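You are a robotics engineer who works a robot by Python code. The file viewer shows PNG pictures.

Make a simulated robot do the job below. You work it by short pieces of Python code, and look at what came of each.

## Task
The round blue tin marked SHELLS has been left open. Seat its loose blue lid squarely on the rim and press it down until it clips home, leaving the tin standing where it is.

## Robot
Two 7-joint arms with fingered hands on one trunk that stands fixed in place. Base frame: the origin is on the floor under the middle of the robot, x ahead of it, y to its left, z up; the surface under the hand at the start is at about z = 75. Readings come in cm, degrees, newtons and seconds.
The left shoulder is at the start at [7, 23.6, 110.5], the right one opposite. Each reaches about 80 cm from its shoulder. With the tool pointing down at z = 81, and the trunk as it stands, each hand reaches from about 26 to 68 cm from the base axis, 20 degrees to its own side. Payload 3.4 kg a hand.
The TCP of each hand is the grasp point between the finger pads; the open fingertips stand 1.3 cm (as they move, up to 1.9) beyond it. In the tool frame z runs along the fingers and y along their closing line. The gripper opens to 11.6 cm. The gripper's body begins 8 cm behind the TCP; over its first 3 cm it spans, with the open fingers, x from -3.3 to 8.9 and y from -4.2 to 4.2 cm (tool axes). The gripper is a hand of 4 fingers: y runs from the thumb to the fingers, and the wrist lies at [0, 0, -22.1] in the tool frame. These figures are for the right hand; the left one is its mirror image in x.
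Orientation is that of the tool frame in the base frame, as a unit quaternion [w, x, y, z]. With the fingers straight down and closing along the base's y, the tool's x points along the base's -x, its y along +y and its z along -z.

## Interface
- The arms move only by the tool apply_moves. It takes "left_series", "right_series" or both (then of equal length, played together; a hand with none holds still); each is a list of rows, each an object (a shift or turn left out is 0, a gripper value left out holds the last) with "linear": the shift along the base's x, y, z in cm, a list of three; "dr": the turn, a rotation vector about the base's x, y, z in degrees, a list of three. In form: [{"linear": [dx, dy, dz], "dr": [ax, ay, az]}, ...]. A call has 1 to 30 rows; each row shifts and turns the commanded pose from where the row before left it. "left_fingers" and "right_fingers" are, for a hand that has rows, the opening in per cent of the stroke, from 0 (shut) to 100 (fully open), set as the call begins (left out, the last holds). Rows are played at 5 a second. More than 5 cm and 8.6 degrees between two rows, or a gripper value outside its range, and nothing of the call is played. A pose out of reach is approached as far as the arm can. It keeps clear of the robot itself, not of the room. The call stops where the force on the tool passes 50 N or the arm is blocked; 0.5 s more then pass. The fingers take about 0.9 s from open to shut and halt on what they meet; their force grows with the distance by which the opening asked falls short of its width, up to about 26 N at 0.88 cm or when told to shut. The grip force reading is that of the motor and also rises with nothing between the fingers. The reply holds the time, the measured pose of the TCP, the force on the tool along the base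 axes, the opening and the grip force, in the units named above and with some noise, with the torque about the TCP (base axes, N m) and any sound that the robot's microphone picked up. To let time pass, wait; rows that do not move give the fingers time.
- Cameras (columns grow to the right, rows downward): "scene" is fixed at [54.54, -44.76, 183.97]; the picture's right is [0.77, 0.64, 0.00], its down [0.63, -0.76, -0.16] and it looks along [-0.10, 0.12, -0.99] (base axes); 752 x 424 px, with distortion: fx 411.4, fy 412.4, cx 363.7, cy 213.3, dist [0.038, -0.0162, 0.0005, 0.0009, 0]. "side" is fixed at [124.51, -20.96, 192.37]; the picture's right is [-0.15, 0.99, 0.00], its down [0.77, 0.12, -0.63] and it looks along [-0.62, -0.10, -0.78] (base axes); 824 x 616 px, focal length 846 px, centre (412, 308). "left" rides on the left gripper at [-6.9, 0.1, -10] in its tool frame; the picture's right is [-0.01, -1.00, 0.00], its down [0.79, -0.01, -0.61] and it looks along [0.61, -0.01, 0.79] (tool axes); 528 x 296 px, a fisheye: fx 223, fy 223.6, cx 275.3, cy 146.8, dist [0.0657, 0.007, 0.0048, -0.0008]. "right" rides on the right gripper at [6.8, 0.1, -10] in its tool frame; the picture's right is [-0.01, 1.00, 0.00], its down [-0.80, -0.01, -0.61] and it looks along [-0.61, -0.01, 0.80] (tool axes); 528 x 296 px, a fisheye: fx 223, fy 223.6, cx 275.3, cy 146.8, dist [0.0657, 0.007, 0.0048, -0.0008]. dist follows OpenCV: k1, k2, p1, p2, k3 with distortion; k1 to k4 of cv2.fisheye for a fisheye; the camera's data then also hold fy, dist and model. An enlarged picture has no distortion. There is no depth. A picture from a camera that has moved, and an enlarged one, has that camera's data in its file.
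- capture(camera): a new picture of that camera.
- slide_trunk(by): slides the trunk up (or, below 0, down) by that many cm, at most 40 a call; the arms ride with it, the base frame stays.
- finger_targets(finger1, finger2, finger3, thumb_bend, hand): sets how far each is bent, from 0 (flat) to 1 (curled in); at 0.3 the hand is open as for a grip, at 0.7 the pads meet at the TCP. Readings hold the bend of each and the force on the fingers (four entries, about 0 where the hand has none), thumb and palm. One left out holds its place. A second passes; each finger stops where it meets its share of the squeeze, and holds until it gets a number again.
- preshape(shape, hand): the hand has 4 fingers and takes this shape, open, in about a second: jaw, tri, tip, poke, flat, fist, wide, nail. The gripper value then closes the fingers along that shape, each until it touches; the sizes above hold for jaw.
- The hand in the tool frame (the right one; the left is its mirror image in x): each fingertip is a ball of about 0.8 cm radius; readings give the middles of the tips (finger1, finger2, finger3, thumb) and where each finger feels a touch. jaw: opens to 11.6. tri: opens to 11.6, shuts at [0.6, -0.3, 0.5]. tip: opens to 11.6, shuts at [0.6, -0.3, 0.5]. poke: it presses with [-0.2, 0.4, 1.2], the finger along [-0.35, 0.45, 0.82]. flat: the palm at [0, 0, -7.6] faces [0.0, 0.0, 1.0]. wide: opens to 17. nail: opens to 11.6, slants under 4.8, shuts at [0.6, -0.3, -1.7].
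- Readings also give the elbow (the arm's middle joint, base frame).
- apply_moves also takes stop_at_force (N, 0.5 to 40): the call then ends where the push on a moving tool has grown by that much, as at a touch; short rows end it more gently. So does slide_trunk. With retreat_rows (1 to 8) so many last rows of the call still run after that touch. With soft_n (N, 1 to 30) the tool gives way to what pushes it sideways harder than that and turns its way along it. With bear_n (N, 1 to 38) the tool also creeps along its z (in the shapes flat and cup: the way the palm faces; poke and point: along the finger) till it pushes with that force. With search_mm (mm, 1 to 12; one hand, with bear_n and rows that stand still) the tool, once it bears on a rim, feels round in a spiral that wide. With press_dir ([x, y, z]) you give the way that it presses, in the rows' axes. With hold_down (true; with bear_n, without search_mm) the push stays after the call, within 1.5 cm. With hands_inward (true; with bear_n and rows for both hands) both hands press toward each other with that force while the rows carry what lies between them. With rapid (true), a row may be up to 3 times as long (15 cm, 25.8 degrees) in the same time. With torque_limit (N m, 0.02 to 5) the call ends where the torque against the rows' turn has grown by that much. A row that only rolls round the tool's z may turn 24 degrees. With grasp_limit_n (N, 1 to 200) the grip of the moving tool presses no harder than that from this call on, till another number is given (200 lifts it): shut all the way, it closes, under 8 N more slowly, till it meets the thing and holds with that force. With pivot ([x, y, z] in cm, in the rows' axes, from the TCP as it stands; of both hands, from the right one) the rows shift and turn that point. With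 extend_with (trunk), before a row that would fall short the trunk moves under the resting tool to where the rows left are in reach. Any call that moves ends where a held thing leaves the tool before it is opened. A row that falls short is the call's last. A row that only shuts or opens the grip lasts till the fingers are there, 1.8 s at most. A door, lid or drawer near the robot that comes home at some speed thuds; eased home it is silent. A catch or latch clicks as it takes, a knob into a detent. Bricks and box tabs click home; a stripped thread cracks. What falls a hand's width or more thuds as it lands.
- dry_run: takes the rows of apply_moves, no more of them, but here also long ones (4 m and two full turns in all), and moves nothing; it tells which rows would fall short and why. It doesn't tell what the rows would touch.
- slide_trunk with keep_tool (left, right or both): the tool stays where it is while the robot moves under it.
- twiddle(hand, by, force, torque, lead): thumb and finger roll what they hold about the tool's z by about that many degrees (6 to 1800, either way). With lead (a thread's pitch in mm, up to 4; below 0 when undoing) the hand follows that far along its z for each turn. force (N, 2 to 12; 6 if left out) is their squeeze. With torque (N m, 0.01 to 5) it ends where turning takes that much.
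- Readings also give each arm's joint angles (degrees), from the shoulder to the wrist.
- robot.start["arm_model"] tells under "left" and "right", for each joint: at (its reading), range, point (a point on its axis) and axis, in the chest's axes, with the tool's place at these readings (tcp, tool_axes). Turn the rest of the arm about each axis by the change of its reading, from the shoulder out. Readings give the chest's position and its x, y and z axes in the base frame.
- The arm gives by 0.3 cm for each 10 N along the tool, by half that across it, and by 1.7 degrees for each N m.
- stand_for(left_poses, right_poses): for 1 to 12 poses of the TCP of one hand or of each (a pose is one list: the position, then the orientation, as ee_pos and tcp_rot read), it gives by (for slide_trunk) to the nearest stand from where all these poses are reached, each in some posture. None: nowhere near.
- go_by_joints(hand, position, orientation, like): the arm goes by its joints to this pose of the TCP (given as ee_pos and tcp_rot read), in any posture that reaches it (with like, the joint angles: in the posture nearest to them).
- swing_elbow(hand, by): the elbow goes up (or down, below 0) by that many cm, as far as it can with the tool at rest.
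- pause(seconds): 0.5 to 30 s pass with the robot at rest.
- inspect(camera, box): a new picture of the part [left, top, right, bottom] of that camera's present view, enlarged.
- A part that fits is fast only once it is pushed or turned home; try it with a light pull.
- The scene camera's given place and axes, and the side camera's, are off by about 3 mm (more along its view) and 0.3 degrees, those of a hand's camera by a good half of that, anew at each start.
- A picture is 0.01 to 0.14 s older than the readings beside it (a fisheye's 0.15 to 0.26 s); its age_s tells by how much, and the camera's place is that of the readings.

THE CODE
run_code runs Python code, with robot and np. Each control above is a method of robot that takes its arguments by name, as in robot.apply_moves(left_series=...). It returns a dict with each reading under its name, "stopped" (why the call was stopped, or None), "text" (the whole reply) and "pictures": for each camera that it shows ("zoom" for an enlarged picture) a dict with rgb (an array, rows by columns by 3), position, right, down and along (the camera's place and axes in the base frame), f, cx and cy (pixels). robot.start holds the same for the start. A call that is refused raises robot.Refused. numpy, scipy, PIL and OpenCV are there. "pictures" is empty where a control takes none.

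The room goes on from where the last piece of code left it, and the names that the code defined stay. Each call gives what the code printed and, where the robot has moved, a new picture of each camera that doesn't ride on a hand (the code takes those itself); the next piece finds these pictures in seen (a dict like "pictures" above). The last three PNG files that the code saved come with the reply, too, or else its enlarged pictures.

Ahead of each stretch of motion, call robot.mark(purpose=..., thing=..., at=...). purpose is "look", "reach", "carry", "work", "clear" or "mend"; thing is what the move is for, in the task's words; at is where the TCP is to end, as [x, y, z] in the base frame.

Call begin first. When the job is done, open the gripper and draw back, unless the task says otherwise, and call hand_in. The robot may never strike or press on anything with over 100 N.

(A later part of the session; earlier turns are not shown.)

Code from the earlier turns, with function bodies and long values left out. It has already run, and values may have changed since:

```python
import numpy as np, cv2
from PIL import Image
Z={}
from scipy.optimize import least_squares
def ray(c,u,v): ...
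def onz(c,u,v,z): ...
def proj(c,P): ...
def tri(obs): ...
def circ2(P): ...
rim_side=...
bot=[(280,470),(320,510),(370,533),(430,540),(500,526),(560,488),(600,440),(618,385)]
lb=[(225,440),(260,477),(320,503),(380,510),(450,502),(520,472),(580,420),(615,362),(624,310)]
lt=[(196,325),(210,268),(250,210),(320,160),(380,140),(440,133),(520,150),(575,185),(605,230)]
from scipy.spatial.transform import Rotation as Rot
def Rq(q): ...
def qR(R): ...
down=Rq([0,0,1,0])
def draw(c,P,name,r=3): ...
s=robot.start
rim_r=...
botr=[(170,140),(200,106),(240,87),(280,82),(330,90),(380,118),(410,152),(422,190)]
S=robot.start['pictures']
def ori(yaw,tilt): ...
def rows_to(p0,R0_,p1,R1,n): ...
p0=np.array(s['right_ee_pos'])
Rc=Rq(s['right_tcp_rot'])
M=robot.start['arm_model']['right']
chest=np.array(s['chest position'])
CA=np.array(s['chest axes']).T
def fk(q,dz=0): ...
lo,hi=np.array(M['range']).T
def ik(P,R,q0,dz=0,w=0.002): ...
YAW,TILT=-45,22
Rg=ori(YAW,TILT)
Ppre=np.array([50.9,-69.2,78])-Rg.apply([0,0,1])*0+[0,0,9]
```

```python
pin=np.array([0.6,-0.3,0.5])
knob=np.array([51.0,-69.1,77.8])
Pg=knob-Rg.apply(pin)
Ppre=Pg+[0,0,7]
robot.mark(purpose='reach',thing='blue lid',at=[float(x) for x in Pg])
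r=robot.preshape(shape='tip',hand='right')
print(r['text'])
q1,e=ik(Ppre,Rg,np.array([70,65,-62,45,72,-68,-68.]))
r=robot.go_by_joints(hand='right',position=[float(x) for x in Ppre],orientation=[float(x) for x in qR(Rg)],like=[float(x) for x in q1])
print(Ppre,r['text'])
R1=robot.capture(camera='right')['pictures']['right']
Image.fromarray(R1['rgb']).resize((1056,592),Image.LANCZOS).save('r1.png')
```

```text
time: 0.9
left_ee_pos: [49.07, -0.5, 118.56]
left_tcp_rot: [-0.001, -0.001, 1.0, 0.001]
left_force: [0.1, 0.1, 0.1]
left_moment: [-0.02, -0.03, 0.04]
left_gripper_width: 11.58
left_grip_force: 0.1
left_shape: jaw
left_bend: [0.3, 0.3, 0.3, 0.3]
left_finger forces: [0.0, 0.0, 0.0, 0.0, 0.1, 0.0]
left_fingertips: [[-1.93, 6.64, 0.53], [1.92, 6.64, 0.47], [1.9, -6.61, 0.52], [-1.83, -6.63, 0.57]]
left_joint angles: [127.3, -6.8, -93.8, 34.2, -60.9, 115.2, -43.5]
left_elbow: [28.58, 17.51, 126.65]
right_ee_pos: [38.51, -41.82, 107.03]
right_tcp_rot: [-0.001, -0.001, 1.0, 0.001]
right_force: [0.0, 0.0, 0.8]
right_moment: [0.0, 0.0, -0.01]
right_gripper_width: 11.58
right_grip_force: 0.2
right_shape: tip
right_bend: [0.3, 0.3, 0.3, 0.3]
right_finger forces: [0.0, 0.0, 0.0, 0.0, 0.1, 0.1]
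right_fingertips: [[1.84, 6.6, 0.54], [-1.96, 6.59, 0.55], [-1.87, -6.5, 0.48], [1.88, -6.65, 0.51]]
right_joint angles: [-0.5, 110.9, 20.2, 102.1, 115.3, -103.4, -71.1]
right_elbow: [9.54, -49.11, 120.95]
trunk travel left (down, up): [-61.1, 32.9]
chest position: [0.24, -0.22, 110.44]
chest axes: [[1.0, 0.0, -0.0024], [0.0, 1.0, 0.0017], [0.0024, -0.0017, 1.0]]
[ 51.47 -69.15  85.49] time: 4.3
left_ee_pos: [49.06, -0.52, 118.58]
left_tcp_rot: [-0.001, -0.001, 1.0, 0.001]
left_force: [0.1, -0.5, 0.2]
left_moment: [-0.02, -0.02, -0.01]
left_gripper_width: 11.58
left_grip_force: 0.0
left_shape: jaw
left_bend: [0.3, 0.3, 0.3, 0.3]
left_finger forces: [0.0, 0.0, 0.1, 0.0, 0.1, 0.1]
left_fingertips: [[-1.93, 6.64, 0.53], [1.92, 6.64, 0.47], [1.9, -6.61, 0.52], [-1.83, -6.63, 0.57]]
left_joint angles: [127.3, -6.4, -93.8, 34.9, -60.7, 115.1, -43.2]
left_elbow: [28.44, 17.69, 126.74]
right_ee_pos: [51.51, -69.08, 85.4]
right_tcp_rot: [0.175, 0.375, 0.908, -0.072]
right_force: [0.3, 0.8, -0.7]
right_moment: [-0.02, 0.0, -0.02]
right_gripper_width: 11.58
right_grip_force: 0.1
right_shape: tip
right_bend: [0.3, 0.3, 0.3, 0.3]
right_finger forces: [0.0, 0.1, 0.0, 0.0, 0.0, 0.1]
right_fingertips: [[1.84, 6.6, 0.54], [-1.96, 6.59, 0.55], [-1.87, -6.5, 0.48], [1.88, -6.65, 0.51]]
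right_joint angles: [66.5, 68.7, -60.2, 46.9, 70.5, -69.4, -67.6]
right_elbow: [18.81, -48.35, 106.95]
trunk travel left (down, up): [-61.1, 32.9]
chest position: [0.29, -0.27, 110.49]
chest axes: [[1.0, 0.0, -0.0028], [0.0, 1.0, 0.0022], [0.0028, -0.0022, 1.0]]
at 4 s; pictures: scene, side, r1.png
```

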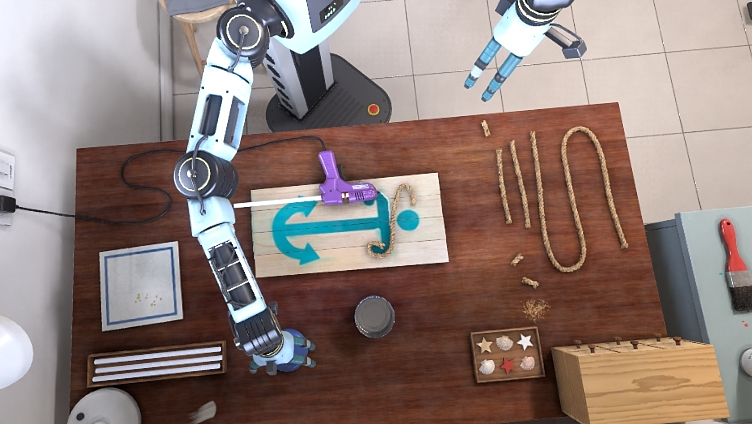

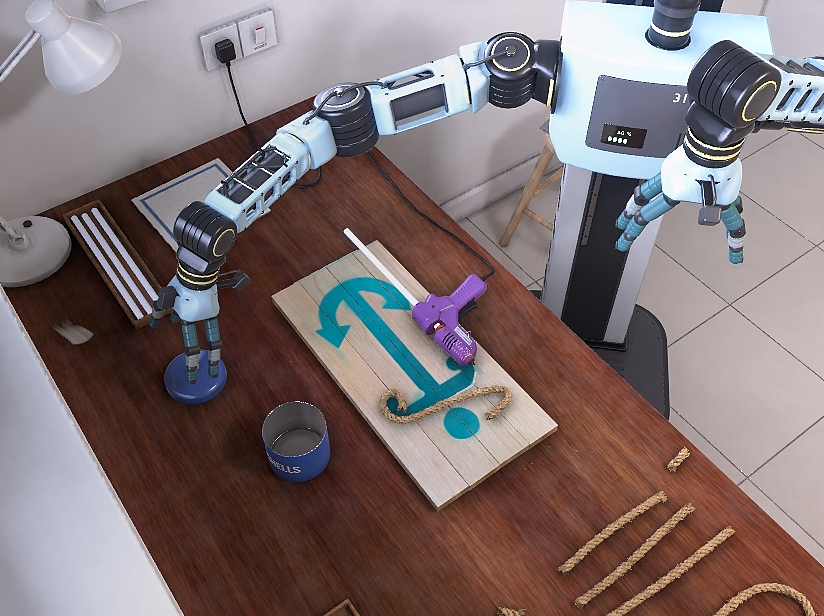

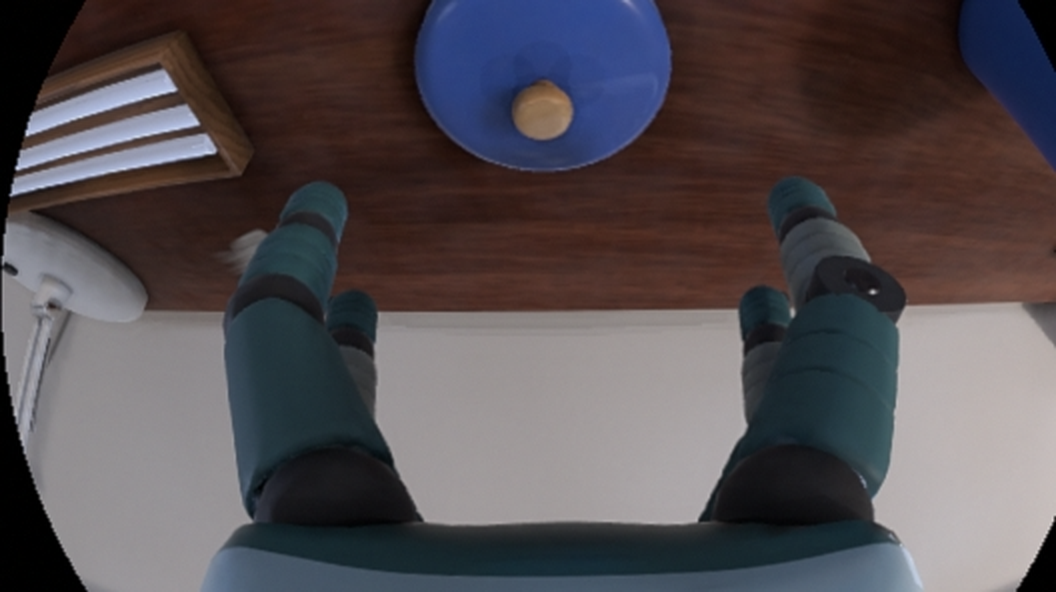

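```python
last=r
Z['r_lid1']=robot.inspect(camera='right',box=[200,0,345,95])['pictures']['zoom']
Z['r_knob1']=robot.inspect(camera='right',box=[240,25,304,85])['pictures']['zoom']
Z['side_lid1']=robot.inspect(camera='side',box=[130,290,260,410])['pictures']['zoom']
for k in ['r_lid1','r_knob1','side_lid1']:
    v=Z[k];print(k,v['rgb'].shape,{a:b for a,b in v.items() if a!='rgb'})
    Image.fromarray(v['rgb']).save(k+'.png')
tips=np.array(last['right_ee_pos'])+Rq(last['right_tcp_rot']).apply(last['right_fingertips'])
print(tips,proj(Z['side_lid1'],tips),proj(R1,tips)*2)
```

```text
r_lid1 (528, 528, 3) {'position': array([ 44.39, -61.94,  92.27]), 'right': array([0.71, 0.7 , 0.  ]), 'down': array([ 0.36, -0.37,  0.86]), 'along': array([ 0.6 , -0.61, -0.51]), 'f': 695.1, 'cx': 274.7, 'cy': 612.7, 'age_s': 0.238}
r_knob1 (528, 528, 3) {'position': array([ 44.39, -61.94,  92.27]), 'right': array([0.71, 0.7 , 0.  ]), 'down': array([ 0.36, -0.37,  0.86]), 'along': array([ 0.6 , -0.61, -0.51]), 'f': 1683.1, 'cx': 291.1, 'cy': 1003.1, 'age_s': 0.238}
side_lid1 (616, 824, 3) {'position': array([124.51, -20.96, 192.37]), 'right': array([-0.15,  0.99,  0.  ]), 'down': array([ 0.77,  0.12, -0.63]), 'along': array([-0.62, -0.1 , -0.78]), 'f': 4343.9, 'cx': 1525.9, 'cy': 92.4, 'age_s': 0.089}
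[[ 55.1  -63.34  84.22]
 [ 57.59 -65.84  85.62]
 [ 48.28 -75.04  85.65]
 [ 45.72 -72.69  84.22]] [[496.04 407.45]
 [380.7  438.1 ]
 [191.9  155.92]
 [301.07 129.73]] [[786.05 202.89]
 [753.42 308.15]
 [351.99 309.03]
 [314.89 204.59]]
at 4 s; pictures: r_lid1.png, r_knob1.png, side_lid1.png
```

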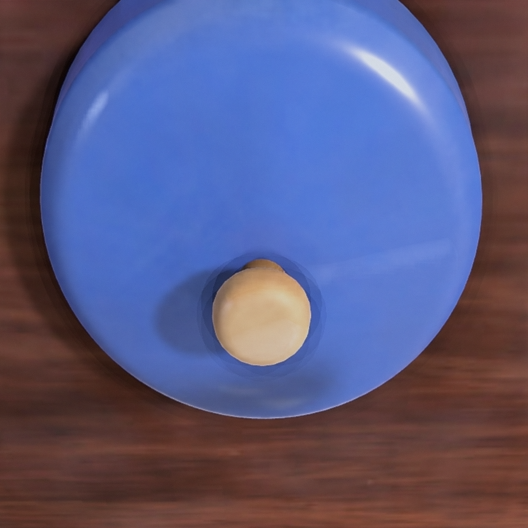

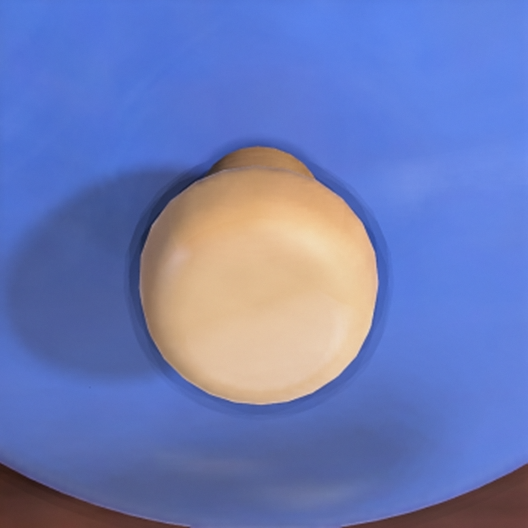

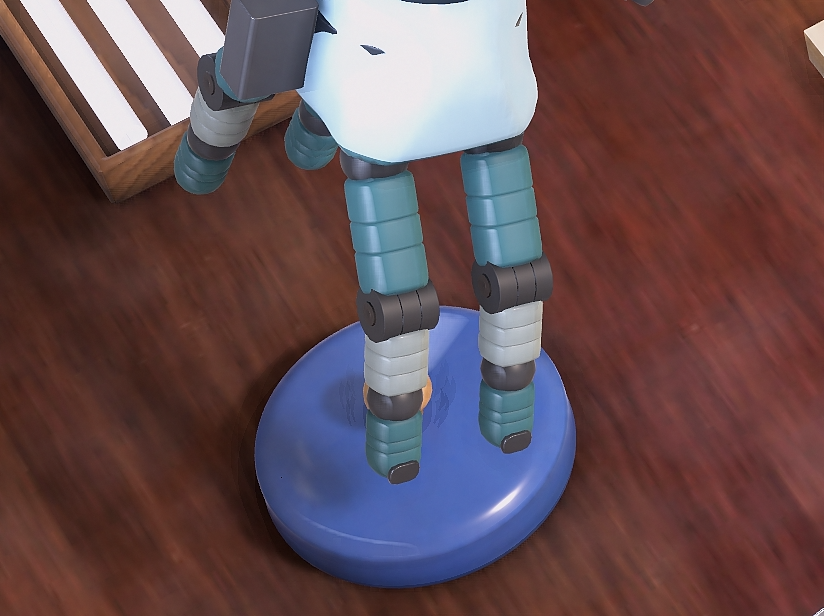

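```python
def sc(c):
    c=dict(c);c['cx']=c['cx']+9/4344*c['f'];c['cy']=c['cy']+16.5/4344*c['f'];return c
print('cap centre',tri([(sc(Z['side_lid']),386,246.5),(Z['r_knob1'],259.5,288)]))
for z in [77.5,78,78.5]:
    print(z,'knob',circ2([onz(Z['r_knob1'],*p,z) for p in [(140,288),(150,335),(185,378),(260,404),(335,376),(368,332),(378,285),(368,240),(150,238)]]),onz(sc(Z['side_lid']),386,246.5,z))
far=[(40,200),(48,260),(80,326),(130,376),(190,407),(265,418),(340,405),(400,371),(445,322),(474,260),(482,205)]
for z in [76,76.5,77]:
    print(z,'lid far edge',circ2([onz(Z['r_lid1'],*p,z) for p in far]),circ2([onz(sc(Z['side_lid']),*p,z) for p in lt]))
near=[(56,95),(75,55),(100,20),(118,0),(405,0),(425,22),(448,58),(463,95)]
for z in [74.5,75,75.5]:
    print(z,'lid near bottom',circ2([onz(Z['r_lid1'],*p,z) for p in near]),circ2([onz(sc(Z['side_lid']),*p,z) for p in lb]))
for z in [82.5,83,83.5]:
    print(z,'rim',circ2([onz(sc(Z['side_tin']),*p,z) for p in rim_side]))
for z in [74.5,75,75.5]:
    print(z,'tin bot',circ2([onz(sc(Z['side_tin']),*p,z) for p in bot]))
print('stem base near',[onz(Z['r_knob1'],260,147,z) for z in [76.5,77]], 'side stem base',[onz(sc(Z['side_lid']),398,296,z) for z in [76.5,77]])
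```

```text
cap centre (array([ 51.03, -69.09,  78.98]), [np.float64(0.06595761371096132), np.float64(0.06595761371094597)])
77.5 knob (array([ 51.85, -69.91]), np.float64(1.2242001007500625), np.float64(0.033349067361724806)) [ 50.05 -69.79  77.5 ]
78 knob (array([ 51.6 , -69.64]), np.float64(1.1827579849507937), np.float64(0.032220121276363235)) [ 50.37 -69.58  78.  ]
78.5 knob (array([ 51.34, -69.37]), np.float64(1.1413158691477454), np.float64(0.03109117519099326)) [ 50.69 -69.37  78.5 ]
76 lid far edge (array([ 51.34, -69.42]), np.float64(5.25253570032184), np.float64(0.02108962371816875)) (array([ 50.51, -69.48]), np.float64(5.012674704275629), np.float64(0.015754200307818655))
76.5 lid far edge (array([ 51.13, -69.19]), np.float64(5.091117885314779), np.float64(0.020441509897698034)) (array([ 50.83, -69.27]), np.float64(4.9911370454968), np.float64(0.015686510180177866))
77 lid far edge (array([ 50.91, -68.96]), np.float64(4.929700070308312), np.float64(0.019793396077227018)) (array([ 51.15, -69.06]), np.float64(4.969599386717211), np.float64(0.015618820052528695))
74.5 lid near bottom (array([ 51.33, -69.34]), np.float64(5.30936618902118), np.float64(0.021239373073261462)) (array([ 50.54, -69.56]), np.float64(5.120287859973866), np.float64(0.016741152633432597))
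75 lid near bottom (array([ 51.13, -69.14]), np.float64(5.15997490626881), np.float64(0.020641754247343262)) (array([ 50.85, -69.35]), np.float64(5.09856779608987), np.float64(0.016670137308779052))
75.5 lid near bottom (array([ 50.94, -68.93]), np.float64(5.010583623516292), np.float64(0.020044135421421787)) (array([ 51.17, -69.14]), np.float64(5.076847732205411), np.float64(0.016599121984130938))
82.5 rim (array([ 61.94, -48.89]), np.float64(4.793702536561482), np.float64(0.02468152636371563))
83 rim (array([ 62.23, -48.76]), np.float64(4.771887197813253), np.float64(0.024569204863926396))
83.5 rim (array([ 62.51, -48.64]), np.float64(4.750071859064512), np.float64(0.024456883364138742))
74.5 tin bot (array([ 61.84, -48.98]), np.float64(4.843691472606769), np.float64(0.010115467769571264))
75 tin bot (array([ 62.1 , -48.86]), np.float64(4.823144719944696), np.float64(0.010072558344911076))
75.5 tin bot (array([ 62.37, -48.74]), np.float64(4.802597967281474), np.float64(0.010029648920251088))
stem base near [array([ 51.17, -69.19,  76.5 ]), array([ 50.95, -68.96,  77.  ])] side stem base [array([ 50.77, -69.46,  76.5 ]), array([ 51.08, -69.25,  77.  ])]
at 4 s; pictures: none, as the robot has not moved
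```

```python
def brief(r):
    for k in ['time','stopped','right_ee_pos','right_tcp_rot','right_force','right_moment','right_gripper_width','right_grip_force','right_bend','right_finger forces','right_fingertips','right_joint angles']:
        print(k,r.get(k))
    ex=[l for l in r['text'].split('\n') if not l.startswith(('left_','right_','chest','trunk','time'))]
    print(ex)
def tipsW(r): return np.array(r['right_ee_pos'])+Rq(r['right_tcp_rot']).apply(r['right_fingertips'])
cmd=Ppre.copy()
def go(target,n,**kw):
    global cmd,last
    d=np.array(target,float)-cmd
    last=robot.apply_moves(right_series=[{'linear':[float(x) for x in d/n]}]*n,**kw)
    cmd=np.array(target,float)
    return last
robot.mark(purpose='reach',thing='blue lid',at=[51.5,-69.2,79.5])
r=go([51.5,-69.2,81.8],4,right_fingers=35)
brief(r);print(tipsW(r))
R2=robot.capture(camera='right')['pictures']['right']
Image.fromarray(R2['rgb']).resize((1056,592),Image.LANCZOS).save('r2.png')
Z['side_lid2']=robot.inspect(camera='side',box=[130,300,260,410])['pictures']['zoom']
Image.fromarray(Z['side_lid2']['rgb']).save('side_lid2.png')
```

```text
time 5.7
stopped None
right_ee_pos [51.5, -69.23, 81.68]
right_tcp_rot [0.175, 0.375, 0.908, -0.072]
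right_force [-0.1, 0.2, -0.1]
right_moment [0.02, -0.01, -0.01]
right_gripper_width 4.34
right_grip_force 6.2
right_bend [0.54, 0.54, 0.54, 0.55]
right_finger forces [0.0, 0.0, 0.1, 0.1, 0.1, 0.0]
right_fingertips [[1.91, 3.13, 0.45], [-1.91, 3.11, 0.5], [-1.92, -3.06, 0.55], [1.86, -3.01, 0.54]]
right_joint angles [62.4, 66.4, -60.1, 43.3, 71.7, -64.6, -68.6]
["right joints allow a turn about the tool's z of: [240.0, -100.0]"]
[[ 52.57 -65.88  80.55]
 [ 55.08 -68.41  81.93]
 [ 50.75 -72.8   81.88]
 [ 48.3  -70.29  80.49]]
at 6 s; pictures: scene, side, r2.png, side_lid2.png
```

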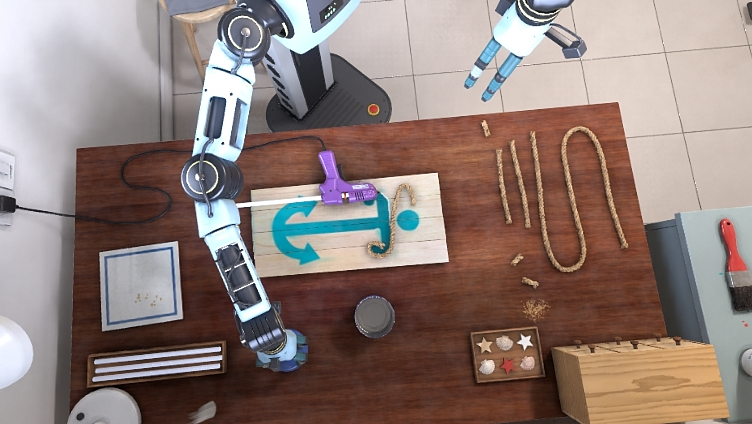

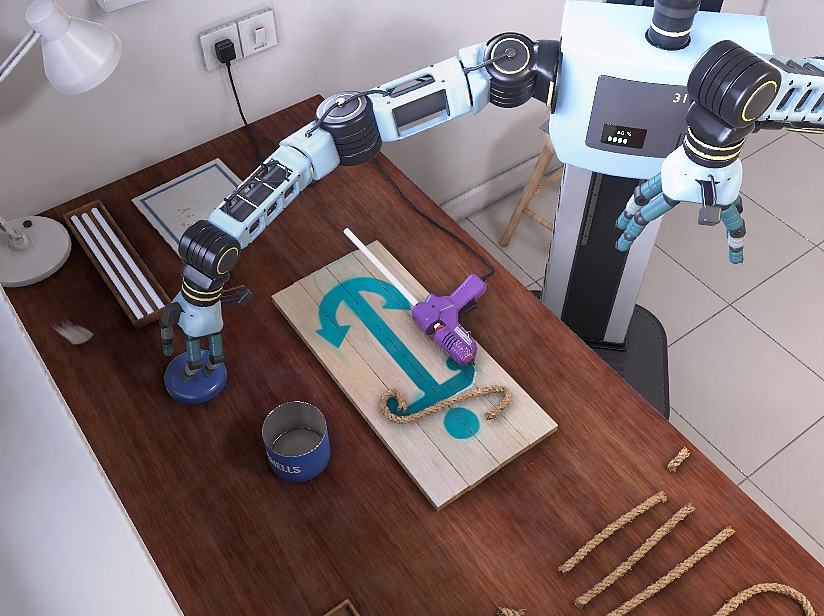

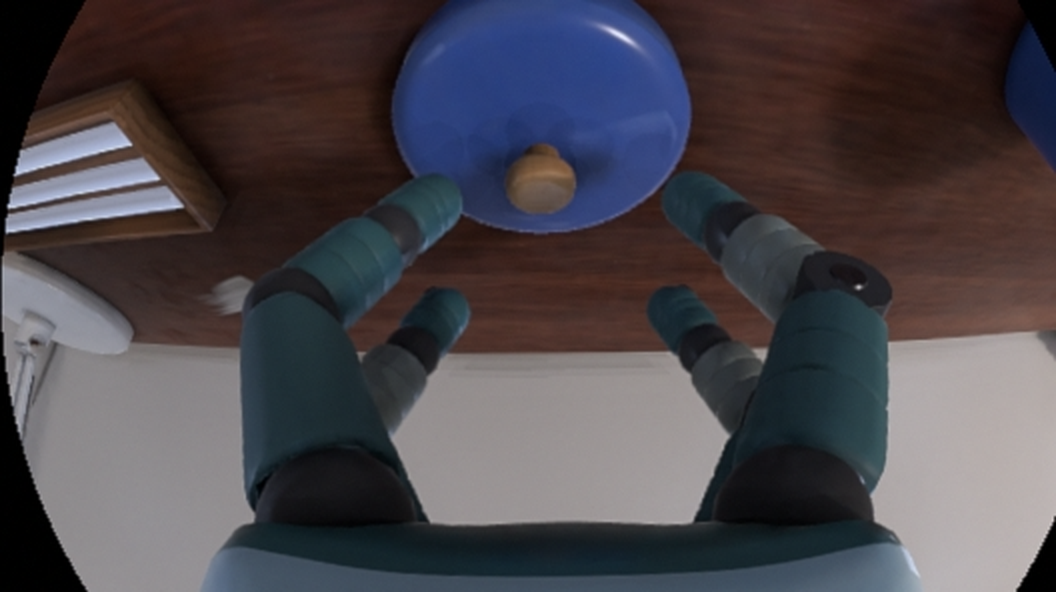

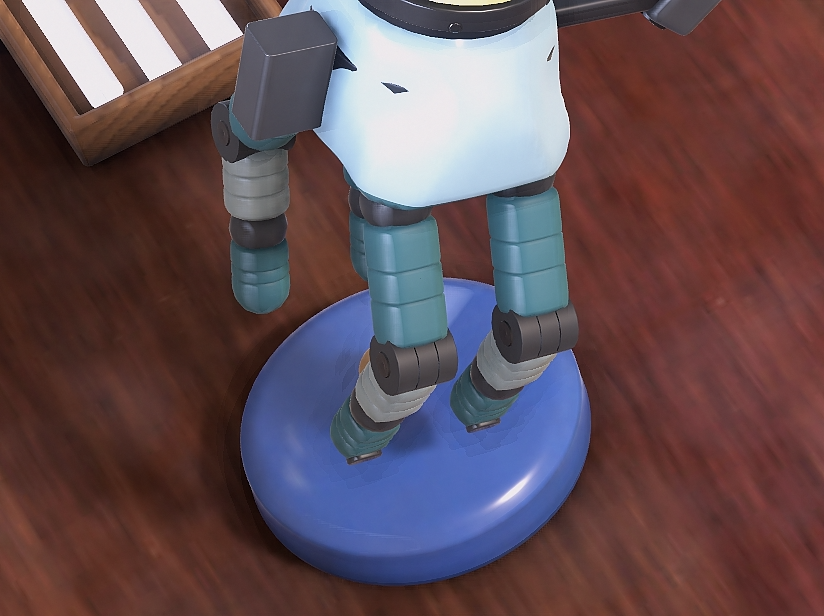

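```python
Z['r_k2']=robot.inspect(camera='right',box=[195,55,365,135])['pictures']['zoom']
v=Z['r_k2'];print(v['rgb'].shape,{a:b for a,b in v.items() if a!='rgb'})
im=cv2.resize(v['rgb'],None,fx=2,fy=2,interpolation=cv2.INTER_CUBIC)
T=tipsW(last)
for P,rad in [(T[0],0.8),(T[3],0.8),(np.array([51.03,-69.09,79.0]),1.1)]:
    u,w=proj(v,P)[0];d=(P-v['position'])@v['along']
    print(u*2,w*2,rad/d*v['f']*2)
    cv2.circle(im,(int(u*2),int(w*2)),int(rad/d*v['f']*2),(255,0,0),1)
Image.fromarray(im).save('r_k2.png')
```

```text
(528, 528, 3) {'position': array([ 44.38, -61.98,  88.46]), 'right': array([0.71, 0.7 , 0.  ]), 'down': array([ 0.36, -0.37,  0.86]), 'along': array([ 0.6 , -0.61, -0.51]), 'f': 634.4, 'cx': 248.0, 'cy': 423.6, 'age_s': 0.231}
836.1087281493501 579.5677601234634 89.1320360143093
156.03029342545398 585.7026662089606 88.10845320718182
466.5021856493076 548.8448600338138 105.65119753113147
at 6 s; pictures: r_k2.png
```

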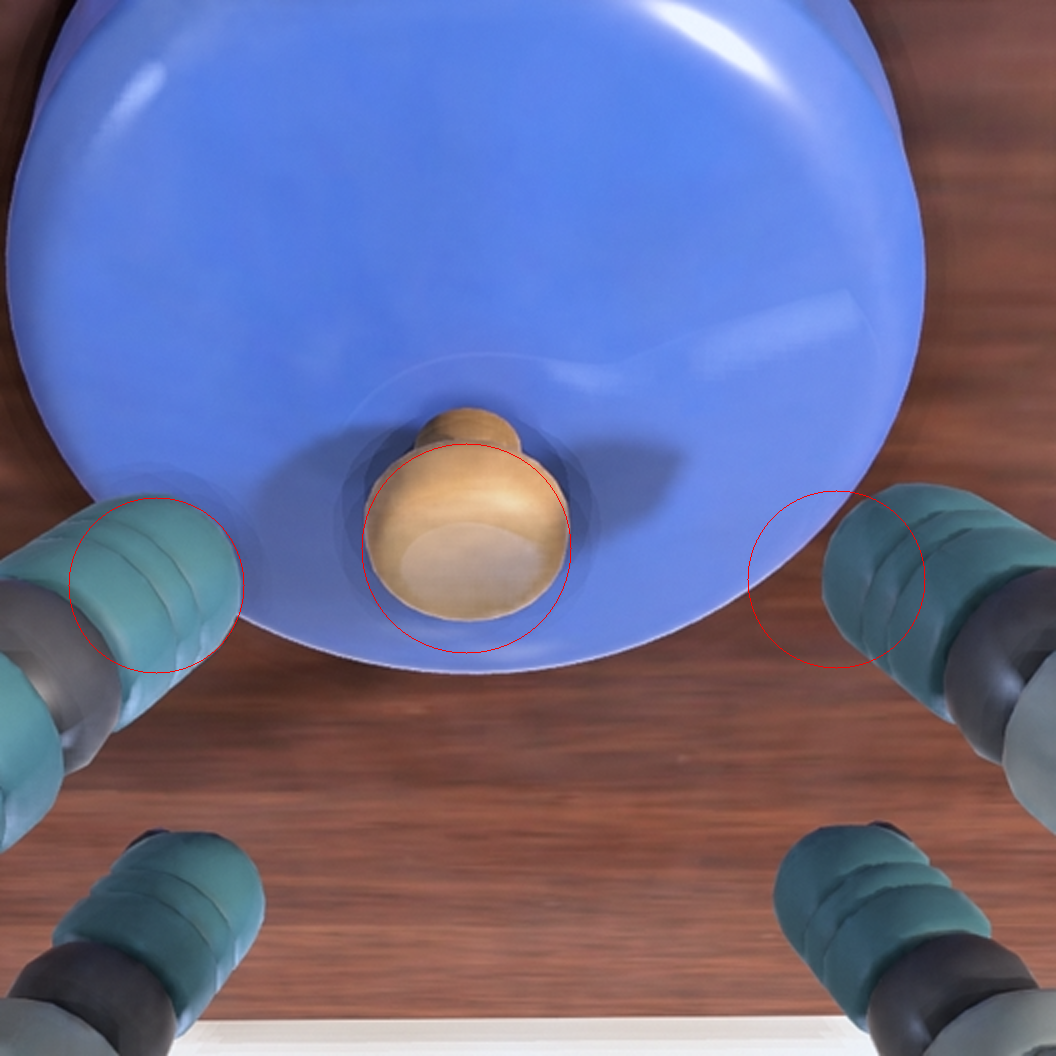

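```python
c=robot.capture(camera='right')
print(c.keys());print(c['text'])
Z['r_k2b']=robot.inspect(camera='right',box=[195,55,365,135])['pictures']['zoom']
v=Z['r_k2b']
print(np.abs(v['rgb'].astype(int)-Z['r_k2']['rgb']).mean(),v['age_s'],v['position'])
print(proj(v,tipsW(last))*2)
v=sc(Z['side_lid2']);im=v['rgb'].copy()
for P in tipsW(last):
    u,w=proj(v,P)[0];d=(P-v['position'])@v['along']
    cv2.circle(im,(int(u),int(w)),int(0.8/d*v['f']),(255,0,0),1)
Image.fromarray(im).save('side_lid2.png')
Image.fromarray(Z['r_k2b']['rgb']).save('r_k2b.png')
```

```text
dict_keys(['stopped', 'text', 'taken', 'pictures'])
taken
3.2065087427303336 0.231 [ 44.38 -61.98  88.46]
[[836.11 579.57]
 [779.06 903.43]
 [210.89 904.99]
 [156.03 585.7 ]]
at 6 s; pictures: side_lid2.png, r_k2b.png
```

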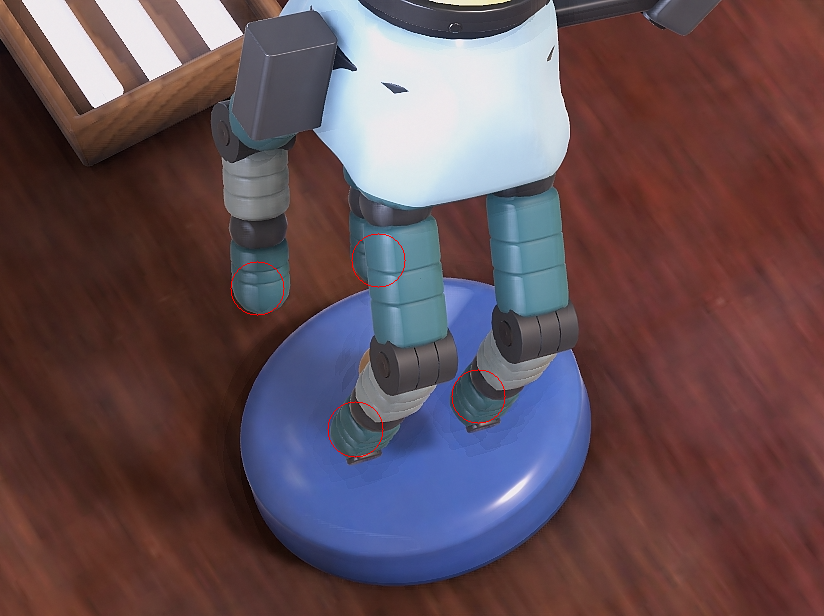

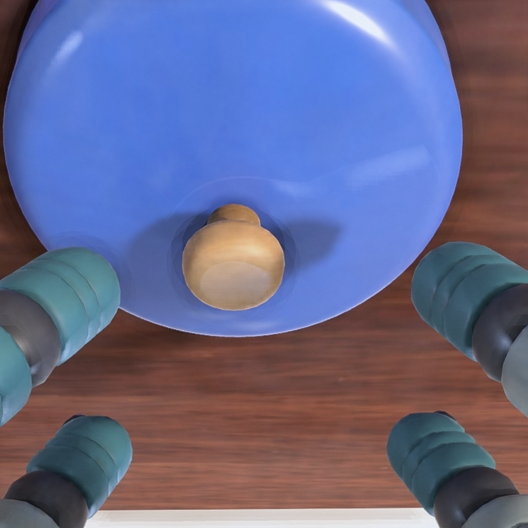

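```python
pin=np.array([1.885,0.03,0.5])
Pg=np.array([50.88,-69.2,78.55])-Rg.apply(pin)+[0,0,0.08]
print(Pg)
robot.mark(purpose='reach',thing='blue lid',at=[float(x) for x in Pg])
r=go(Pg,3,right_fingers=33,stop_at_force=4)
brief(r);T=tipsW(r);print(T,(T[0]+T[3])/2)
if r['stopped'] is None:
    last=r=robot.apply_moves(right_series=[{'linear':[0,0,0]}]*4,right_fingers=0,grasp_limit_n=12)
    brief(r);T=tipsW(r);print(T,(T[0]+T[3])/2)
R3=robot.capture(camera='right')['pictures']['right']
Image.fromarray(R3['rgb']).resize((1056,592),Image.LANCZOS).save('r3.png')
Z['r_k3']=robot.inspect(camera='right',box=[185,0,365,150])['pictures']['zoom']
Image.fromarray(cv2.resize(Z['r_k3']['rgb'],None,fx=2,fy=2,interpolation=cv2.INTER_CUBIC)).save('r_k3.png')
Z['side_lid3']=robot.inspect(camera='side',box=[146,330,246,420])['pictures']['zoom']
Image.fromarray(Z['side_lid3']['rgb']).save('side_lid3.png')
```

```text
[ 51.96 -70.32  79.8 ]
time 7.1
stopped None
right_ee_pos [52.0, -70.27, 79.84]
right_tcp_rot [0.175, 0.374, 0.908, -0.072]
right_force [0.6, 0.4, 0.5]
right_moment [-0.01, -0.02, 0.01]
right_gripper_width 3.83
right_grip_force 0.1
right_bend [0.57, 0.57, 0.57, 0.57]
right_finger forces [0.1, 0.0, 0.0, 0.0, 0.0, 0.1]
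right_fingertips [[1.94, 2.66, 0.56], [-1.93, 2.65, 0.51], [-1.88, -2.64, 0.47], [1.87, -2.76, 0.38]]
right_joint angles [64.4, 59.6, -59.4, 29.8, 71.6, -61.7, -76.0]
["right joints allow a turn about the tool's z of: [250.0, -90.0]"]
[[ 52.74 -67.26  78.6 ]
 [ 55.27 -69.78  80.08]
 [ 51.5  -73.5   80.1 ]
 [ 48.92 -71.11  78.79]] [ 50.83 -69.18  78.7 ]
time 9.4
stopped None
right_ee_pos [51.99, -70.29, 79.82]
right_tcp_rot [0.174, 0.376, 0.907, -0.072]
right_force [-0.8, 0.4, -0.2]
right_moment [0.03, 0.03, -0.01]
right_gripper_width 1.38
right_grip_force 4.9
right_bend [0.65, 0.71, 0.71, 0.62]
right_finger forces [7.3, 0.1, 0.1, 0.0, 5.3, 0.1]
right_fingertips [[1.96, 1.45, 0.4], [-1.91, 0.67, 0.43], [-1.9, -0.67, 0.47], [1.88, -1.8, 0.35]]
right_joint angles [64.4, 59.6, -59.5, 29.8, 71.5, -61.7, -75.9]
["right joints allow a turn about the tool's z of: [250.0, -90.0]"]
[[ 51.83 -68.08  78.72]
 [ 53.83 -71.18  80.13]
 [ 52.89 -72.14  80.09]
 [ 49.57 -70.42  78.8 ]] [ 50.7  -69.25  78.76]
at 9 s; pictures: scene, side, r3.png, r_k3.png, side_lid3.png
```

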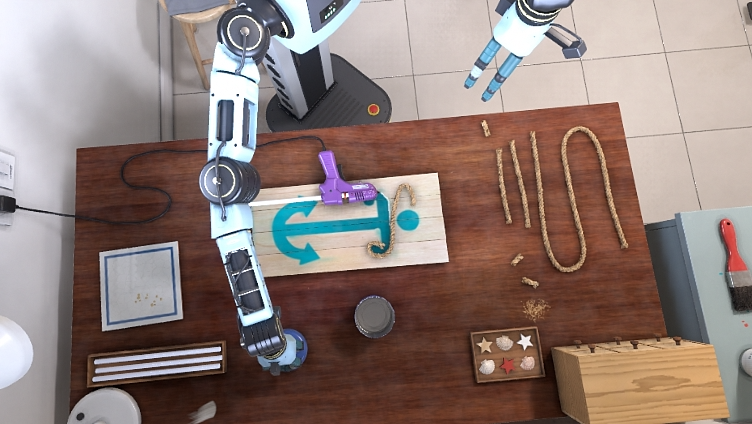

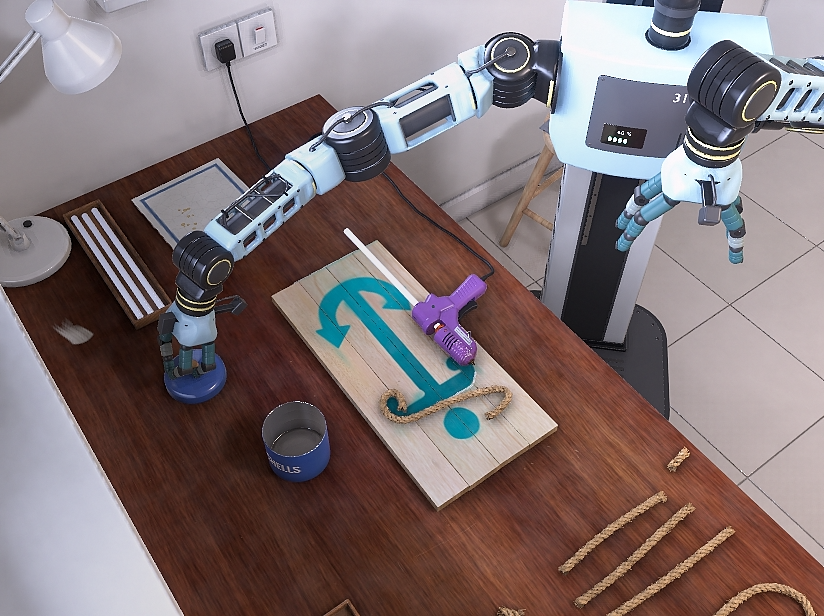

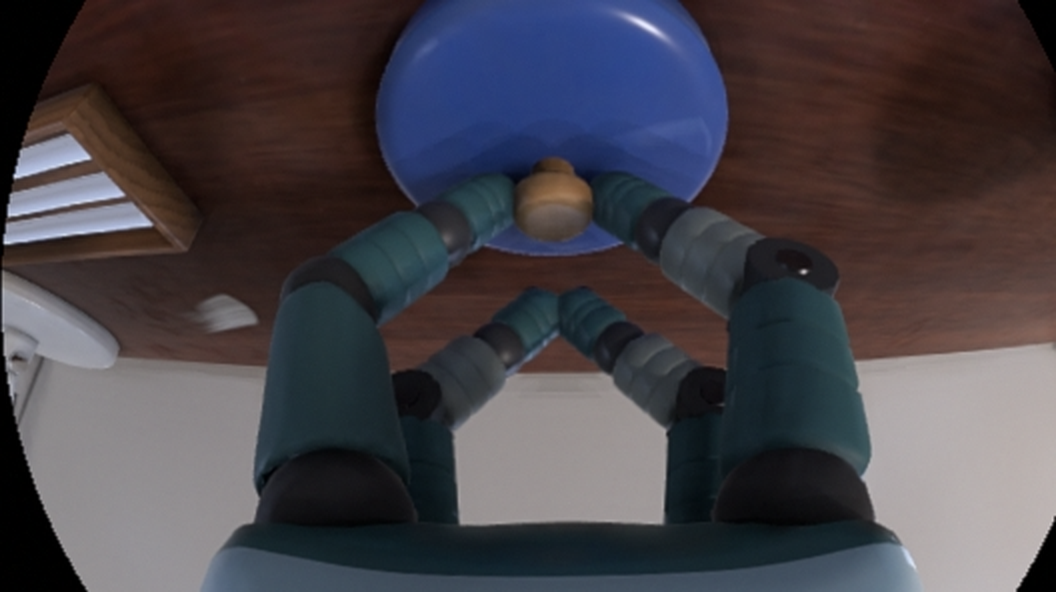

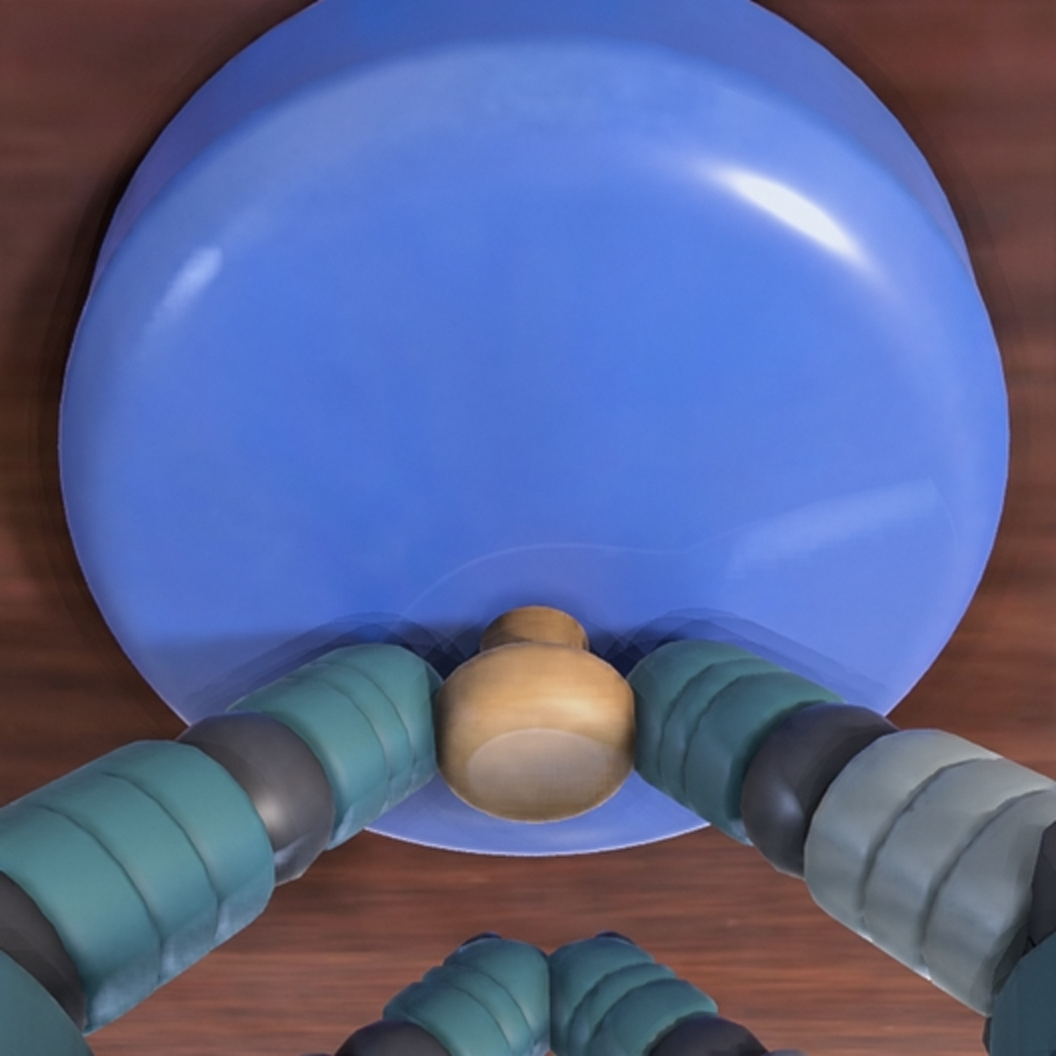

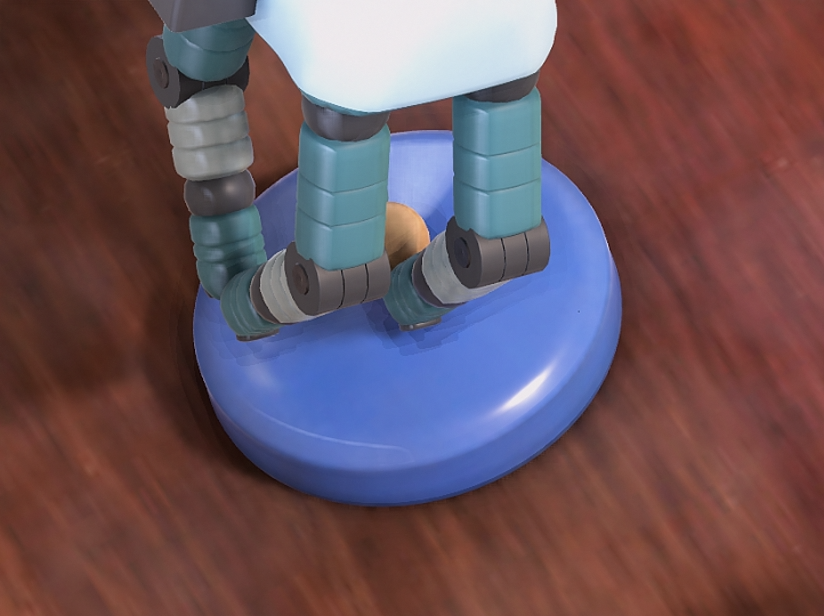

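```python
g0=last
Ph=np.array([63.39,-49.84,89.4])
robot.mark(purpose='carry',thing='blue lid',at=[63.39,-49.84,87.0])
P0=cmd.copy()
fr=[0,0,0.02,0.07,0.16,0.28,0.42,0.57,0.71,0.83,0.92,0.98,1.0]
zs=[0.6,2.0,4.0,6.2,8.2,9.7,10.6,10.9,10.8,10.5,10.1,9.8,9.6]
pts=[np.r_[P0[:2]+(Ph-P0)[:2]*a,P0[2]+z] for a,z in zip(fr,zs)]
rows=[];p=P0
for q in pts:
    rows.append({'linear':[float(x) for x in q-p]});p=q
rows+=[{'linear':[0,0,0]}]*2
d=robot.dry_run(right_series=rows)['text'];print(d)
if 'fall short' not in d:
    last=r=robot.apply_moves(right_series=rows);cmd=p.copy()
    brief(r);T=tipsW(r);print(T,(T[0]+T[3])/2)
    R4=robot.capture(camera='right')['pictures']['right']
    Image.fromarray(R4['rgb']).resize((1056,592),Image.LANCZOS).save('r4.png')
    Z['r_k4']=robot.inspect(camera='right',box=[185,0,365,150])['pictures']['zoom']
    Z['side4']=robot.inspect(camera='side',box=[235,375,350,495])['pictures']['zoom']
    Z['scene4']=robot.inspect(camera='scene',box=[340,282,410,352])['pictures']['zoom']
    for k in ['side4','scene4']: Image.fromarray(Z[k]['rgb']).save(k+'.png')
```

```text
every row is in reach
right fingertips at the last pose, as now bent (base frame): [[63.3, -47.6, 88.3], [65.2, -50.7, 89.7], [64.3, -51.6, 89.7], [61.0, -49.9, 88.3]]
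time 11.8
stopped stopped in row 10 (right hand): the held thing left the tool; the commanded pose is now the measured one
right_ee_pos [58.12, -59.31, 90.61]
right_tcp_rot [0.175, 0.376, 0.907, -0.072]
right_force [0.2, 0.4, 0.2]
right_moment [0.03, -0.03, 0.06]
right_gripper_width 0.12
right_grip_force 0.1
right_bend [0.7, 0.7, 0.7, 0.68]
right_finger forces [0.1, 0.1, 0.1, 0.1, 0.0, 0.0]
right_fingertips [[1.9, 0.83, 0.36], [-1.89, 0.72, 0.69], [-1.91, -0.69, 0.65], [1.92, -1.09, 0.48]]
right_joint angles [77.9, 60.9, -66.5, 54.7, 64.6, -79.3, -52.8]
["right joints allow a turn about the tool's z of: [230.0, -120.0]", 'stopped in row 10 (right hand): the held thing left the tool; the commanded pose is now the measured one']
[[ 57.56 -57.57  89.57]
 [ 60.05 -60.22  90.67]
 [ 59.06 -61.22  90.72]
 [ 56.22 -58.94  89.45]] [ 56.89 -58.26  89.51]
at 12 s; pictures: scene, side, r4.png, side4.png, scene4.png
```

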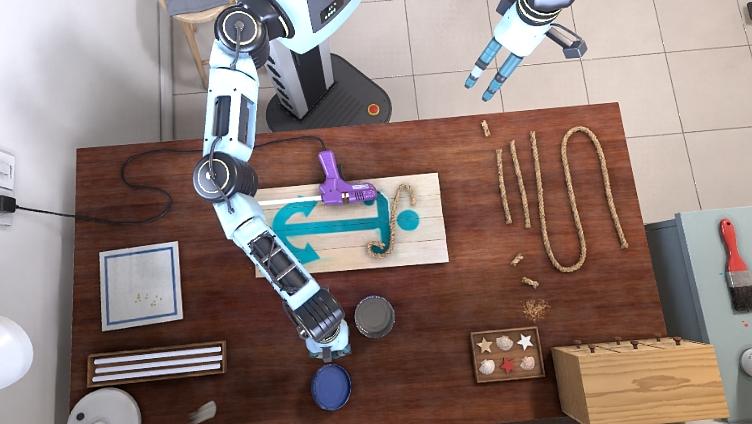

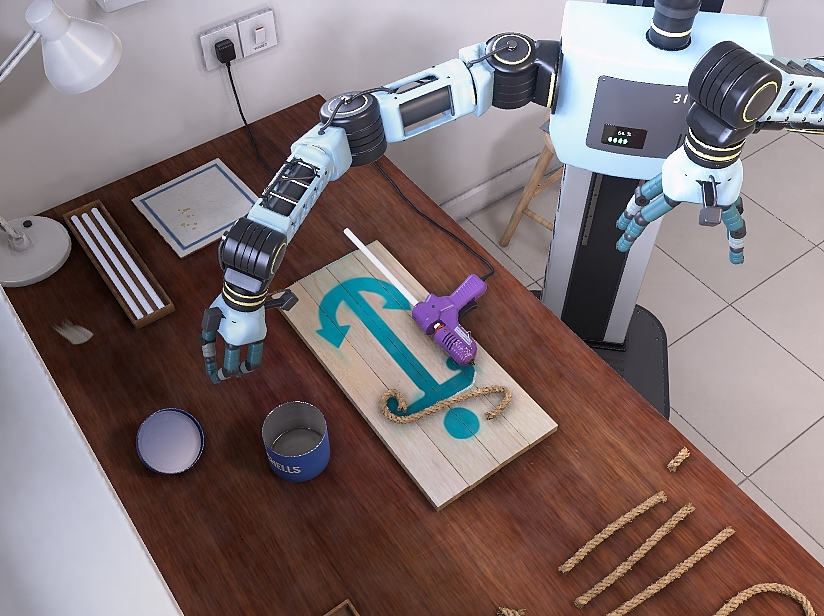

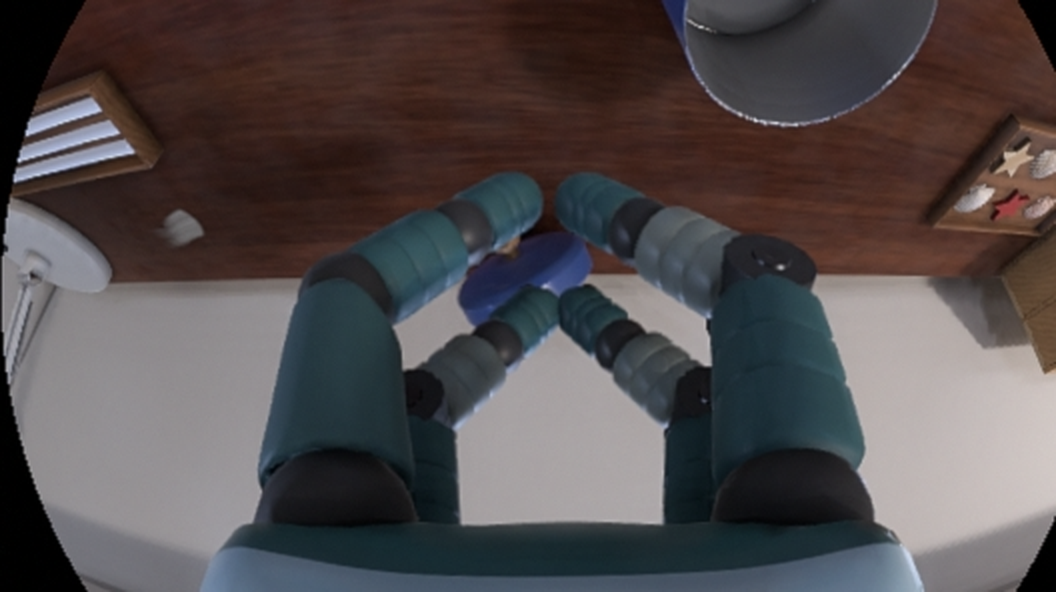

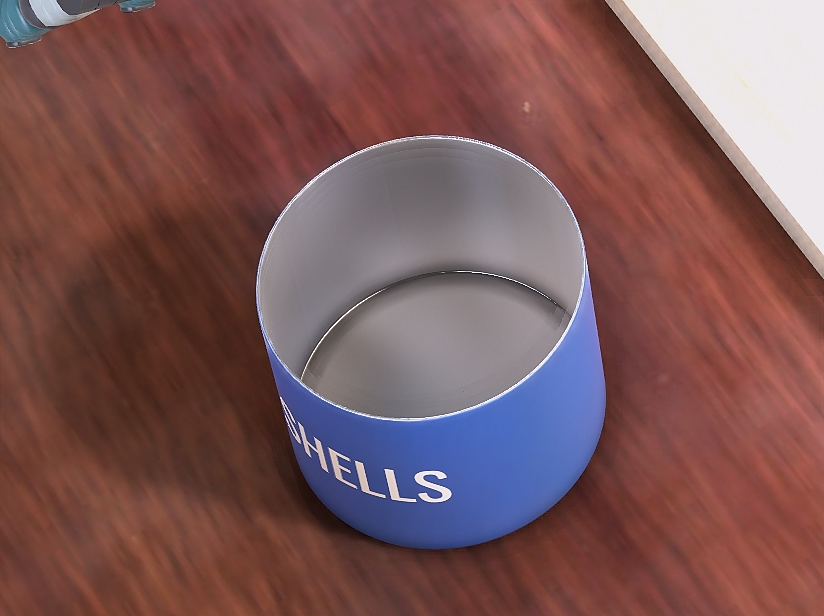

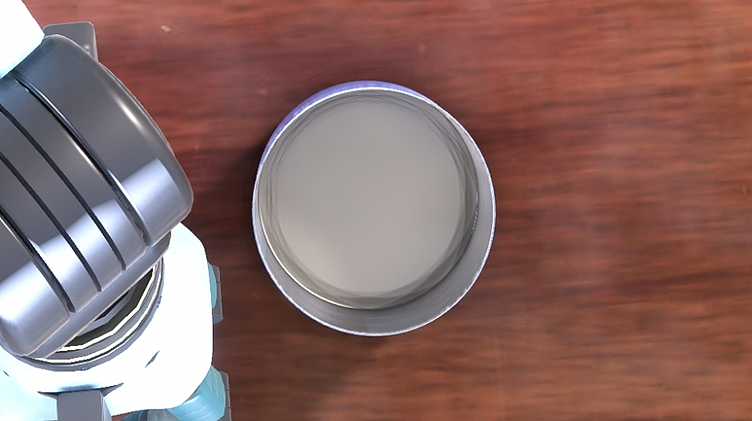

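```python
print(last['text'])
Z['side5']=robot.inspect(camera='side',box=[115,395,225,490])['pictures']['zoom']
Z['scene5']=robot.inspect(camera='scene',box=[296,352,366,422])['pictures']['zoom']
Z['r5']=robot.inspect(camera='right',box=[205,85,325,195])['pictures']['zoom']
for k in ['side5','scene5','r5']:
    v=Z[k];print(k,v['rgb'].shape,{a:b for a,b in v.items() if a!='rgb'})
    Image.fromarray(v['rgb']).save(k+'.png')
```

```text
time: 11.8
left_ee_pos: [49.04, -0.54, 118.62]
left_tcp_rot: [0.0, -0.002, 1.0, 0.001]
left_force: [-0.6, -0.1, -0.3]
left_moment: [0.04, 0.0, 0.01]
left_gripper_width: 11.58
left_grip_force: 0.2
left_shape: jaw
left_bend: [0.3, 0.3, 0.3, 0.3]
left_finger forces: [0.0, 0.1, 0.1, 0.1, 0.1, 0.0]
left_fingertips: [[-1.93, 6.64, 0.53], [1.92, 6.64, 0.47], [1.9, -6.61, 0.52], [-1.83, -6.63, 0.57]]
left_joint angles: [127.4, -6.6, -93.6, 34.8, -60.8, 115.2, -43.1]
left_elbow: [28.07, 17.45, 126.55]
right_ee_pos: [58.12, -59.31, 90.61]
right_tcp_rot: [0.175, 0.376, 0.907, -0.072]
right_force: [0.2, 0.4, 0.2]
right_moment: [0.03, -0.03, 0.06]
right_gripper_width: 0.12
right_grip_force: 0.1
right_shape: tip
right_bend: [0.7, 0.7, 0.7, 0.68]
right_finger forces: [0.1, 0.1, 0.1, 0.1, 0.0, 0.0]
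right_fingertips: [[1.9, 0.83, 0.36], [-1.89, 0.72, 0.69], [-1.91, -0.69, 0.65], [1.92, -1.09, 0.48]]
right_joint angles: [77.9, 60.9, -66.5, 54.7, 64.6, -79.3, -52.8]
right_elbow: [22.1, -46.21, 108.41]
right joints allow a turn about the tool's z of: [230.0, -120.0]
trunk travel left (down, up): [-61.1, 32.9]
chest position: [0.26, -0.2, 110.44]
chest axes: [[1.0, 0.0, -0.0023], [0.0, 1.0, 0.0029], [0.0023, -0.0029, 1.0]]
stopped in row 10 (right hand): the held thing left the tool; the commanded pose is now the measured one
side5 (616, 824, 3) {'position': array([124.51, -20.96, 192.37]), 'right': array([-0.15,  0.99,  0.  ]), 'down': array([ 0.77,  0.12, -0.63]), 'along': array([-0.62, -0.1 , -0.78]), 'f': 5487.1, 'cx': 1981.2, 'cy': -564.1, 'age_s': 0.065}
scene5 (421, 752, 3) {'position': array([ 54.54, -44.76, 183.97]), 'right': array([0.77, 0.64, 0.  ]), 'down': array([ 0.63, -0.76, -0.16]), 'along': array([-0.1 ,  0.12, -0.99]), 'f': 2520.1, 'cx': 575.6, 'cy': -843.3, 'age_s': 0.063}
r5 (528, 528, 3) {'position': array([ 51.03, -52.2 ,  97.3 ]), 'right': array([0.71, 0.7 , 0.  ]), 'down': array([ 0.36, -0.37,  0.86]), 'along': array([ 0.6 , -0.61, -0.51]), 'f': 940.1, 'cx': 310.7, 'cy': 294.5, 'age_s': 0.248}
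at 12 s; pictures: side5.png, scene5.png, r5.png
```

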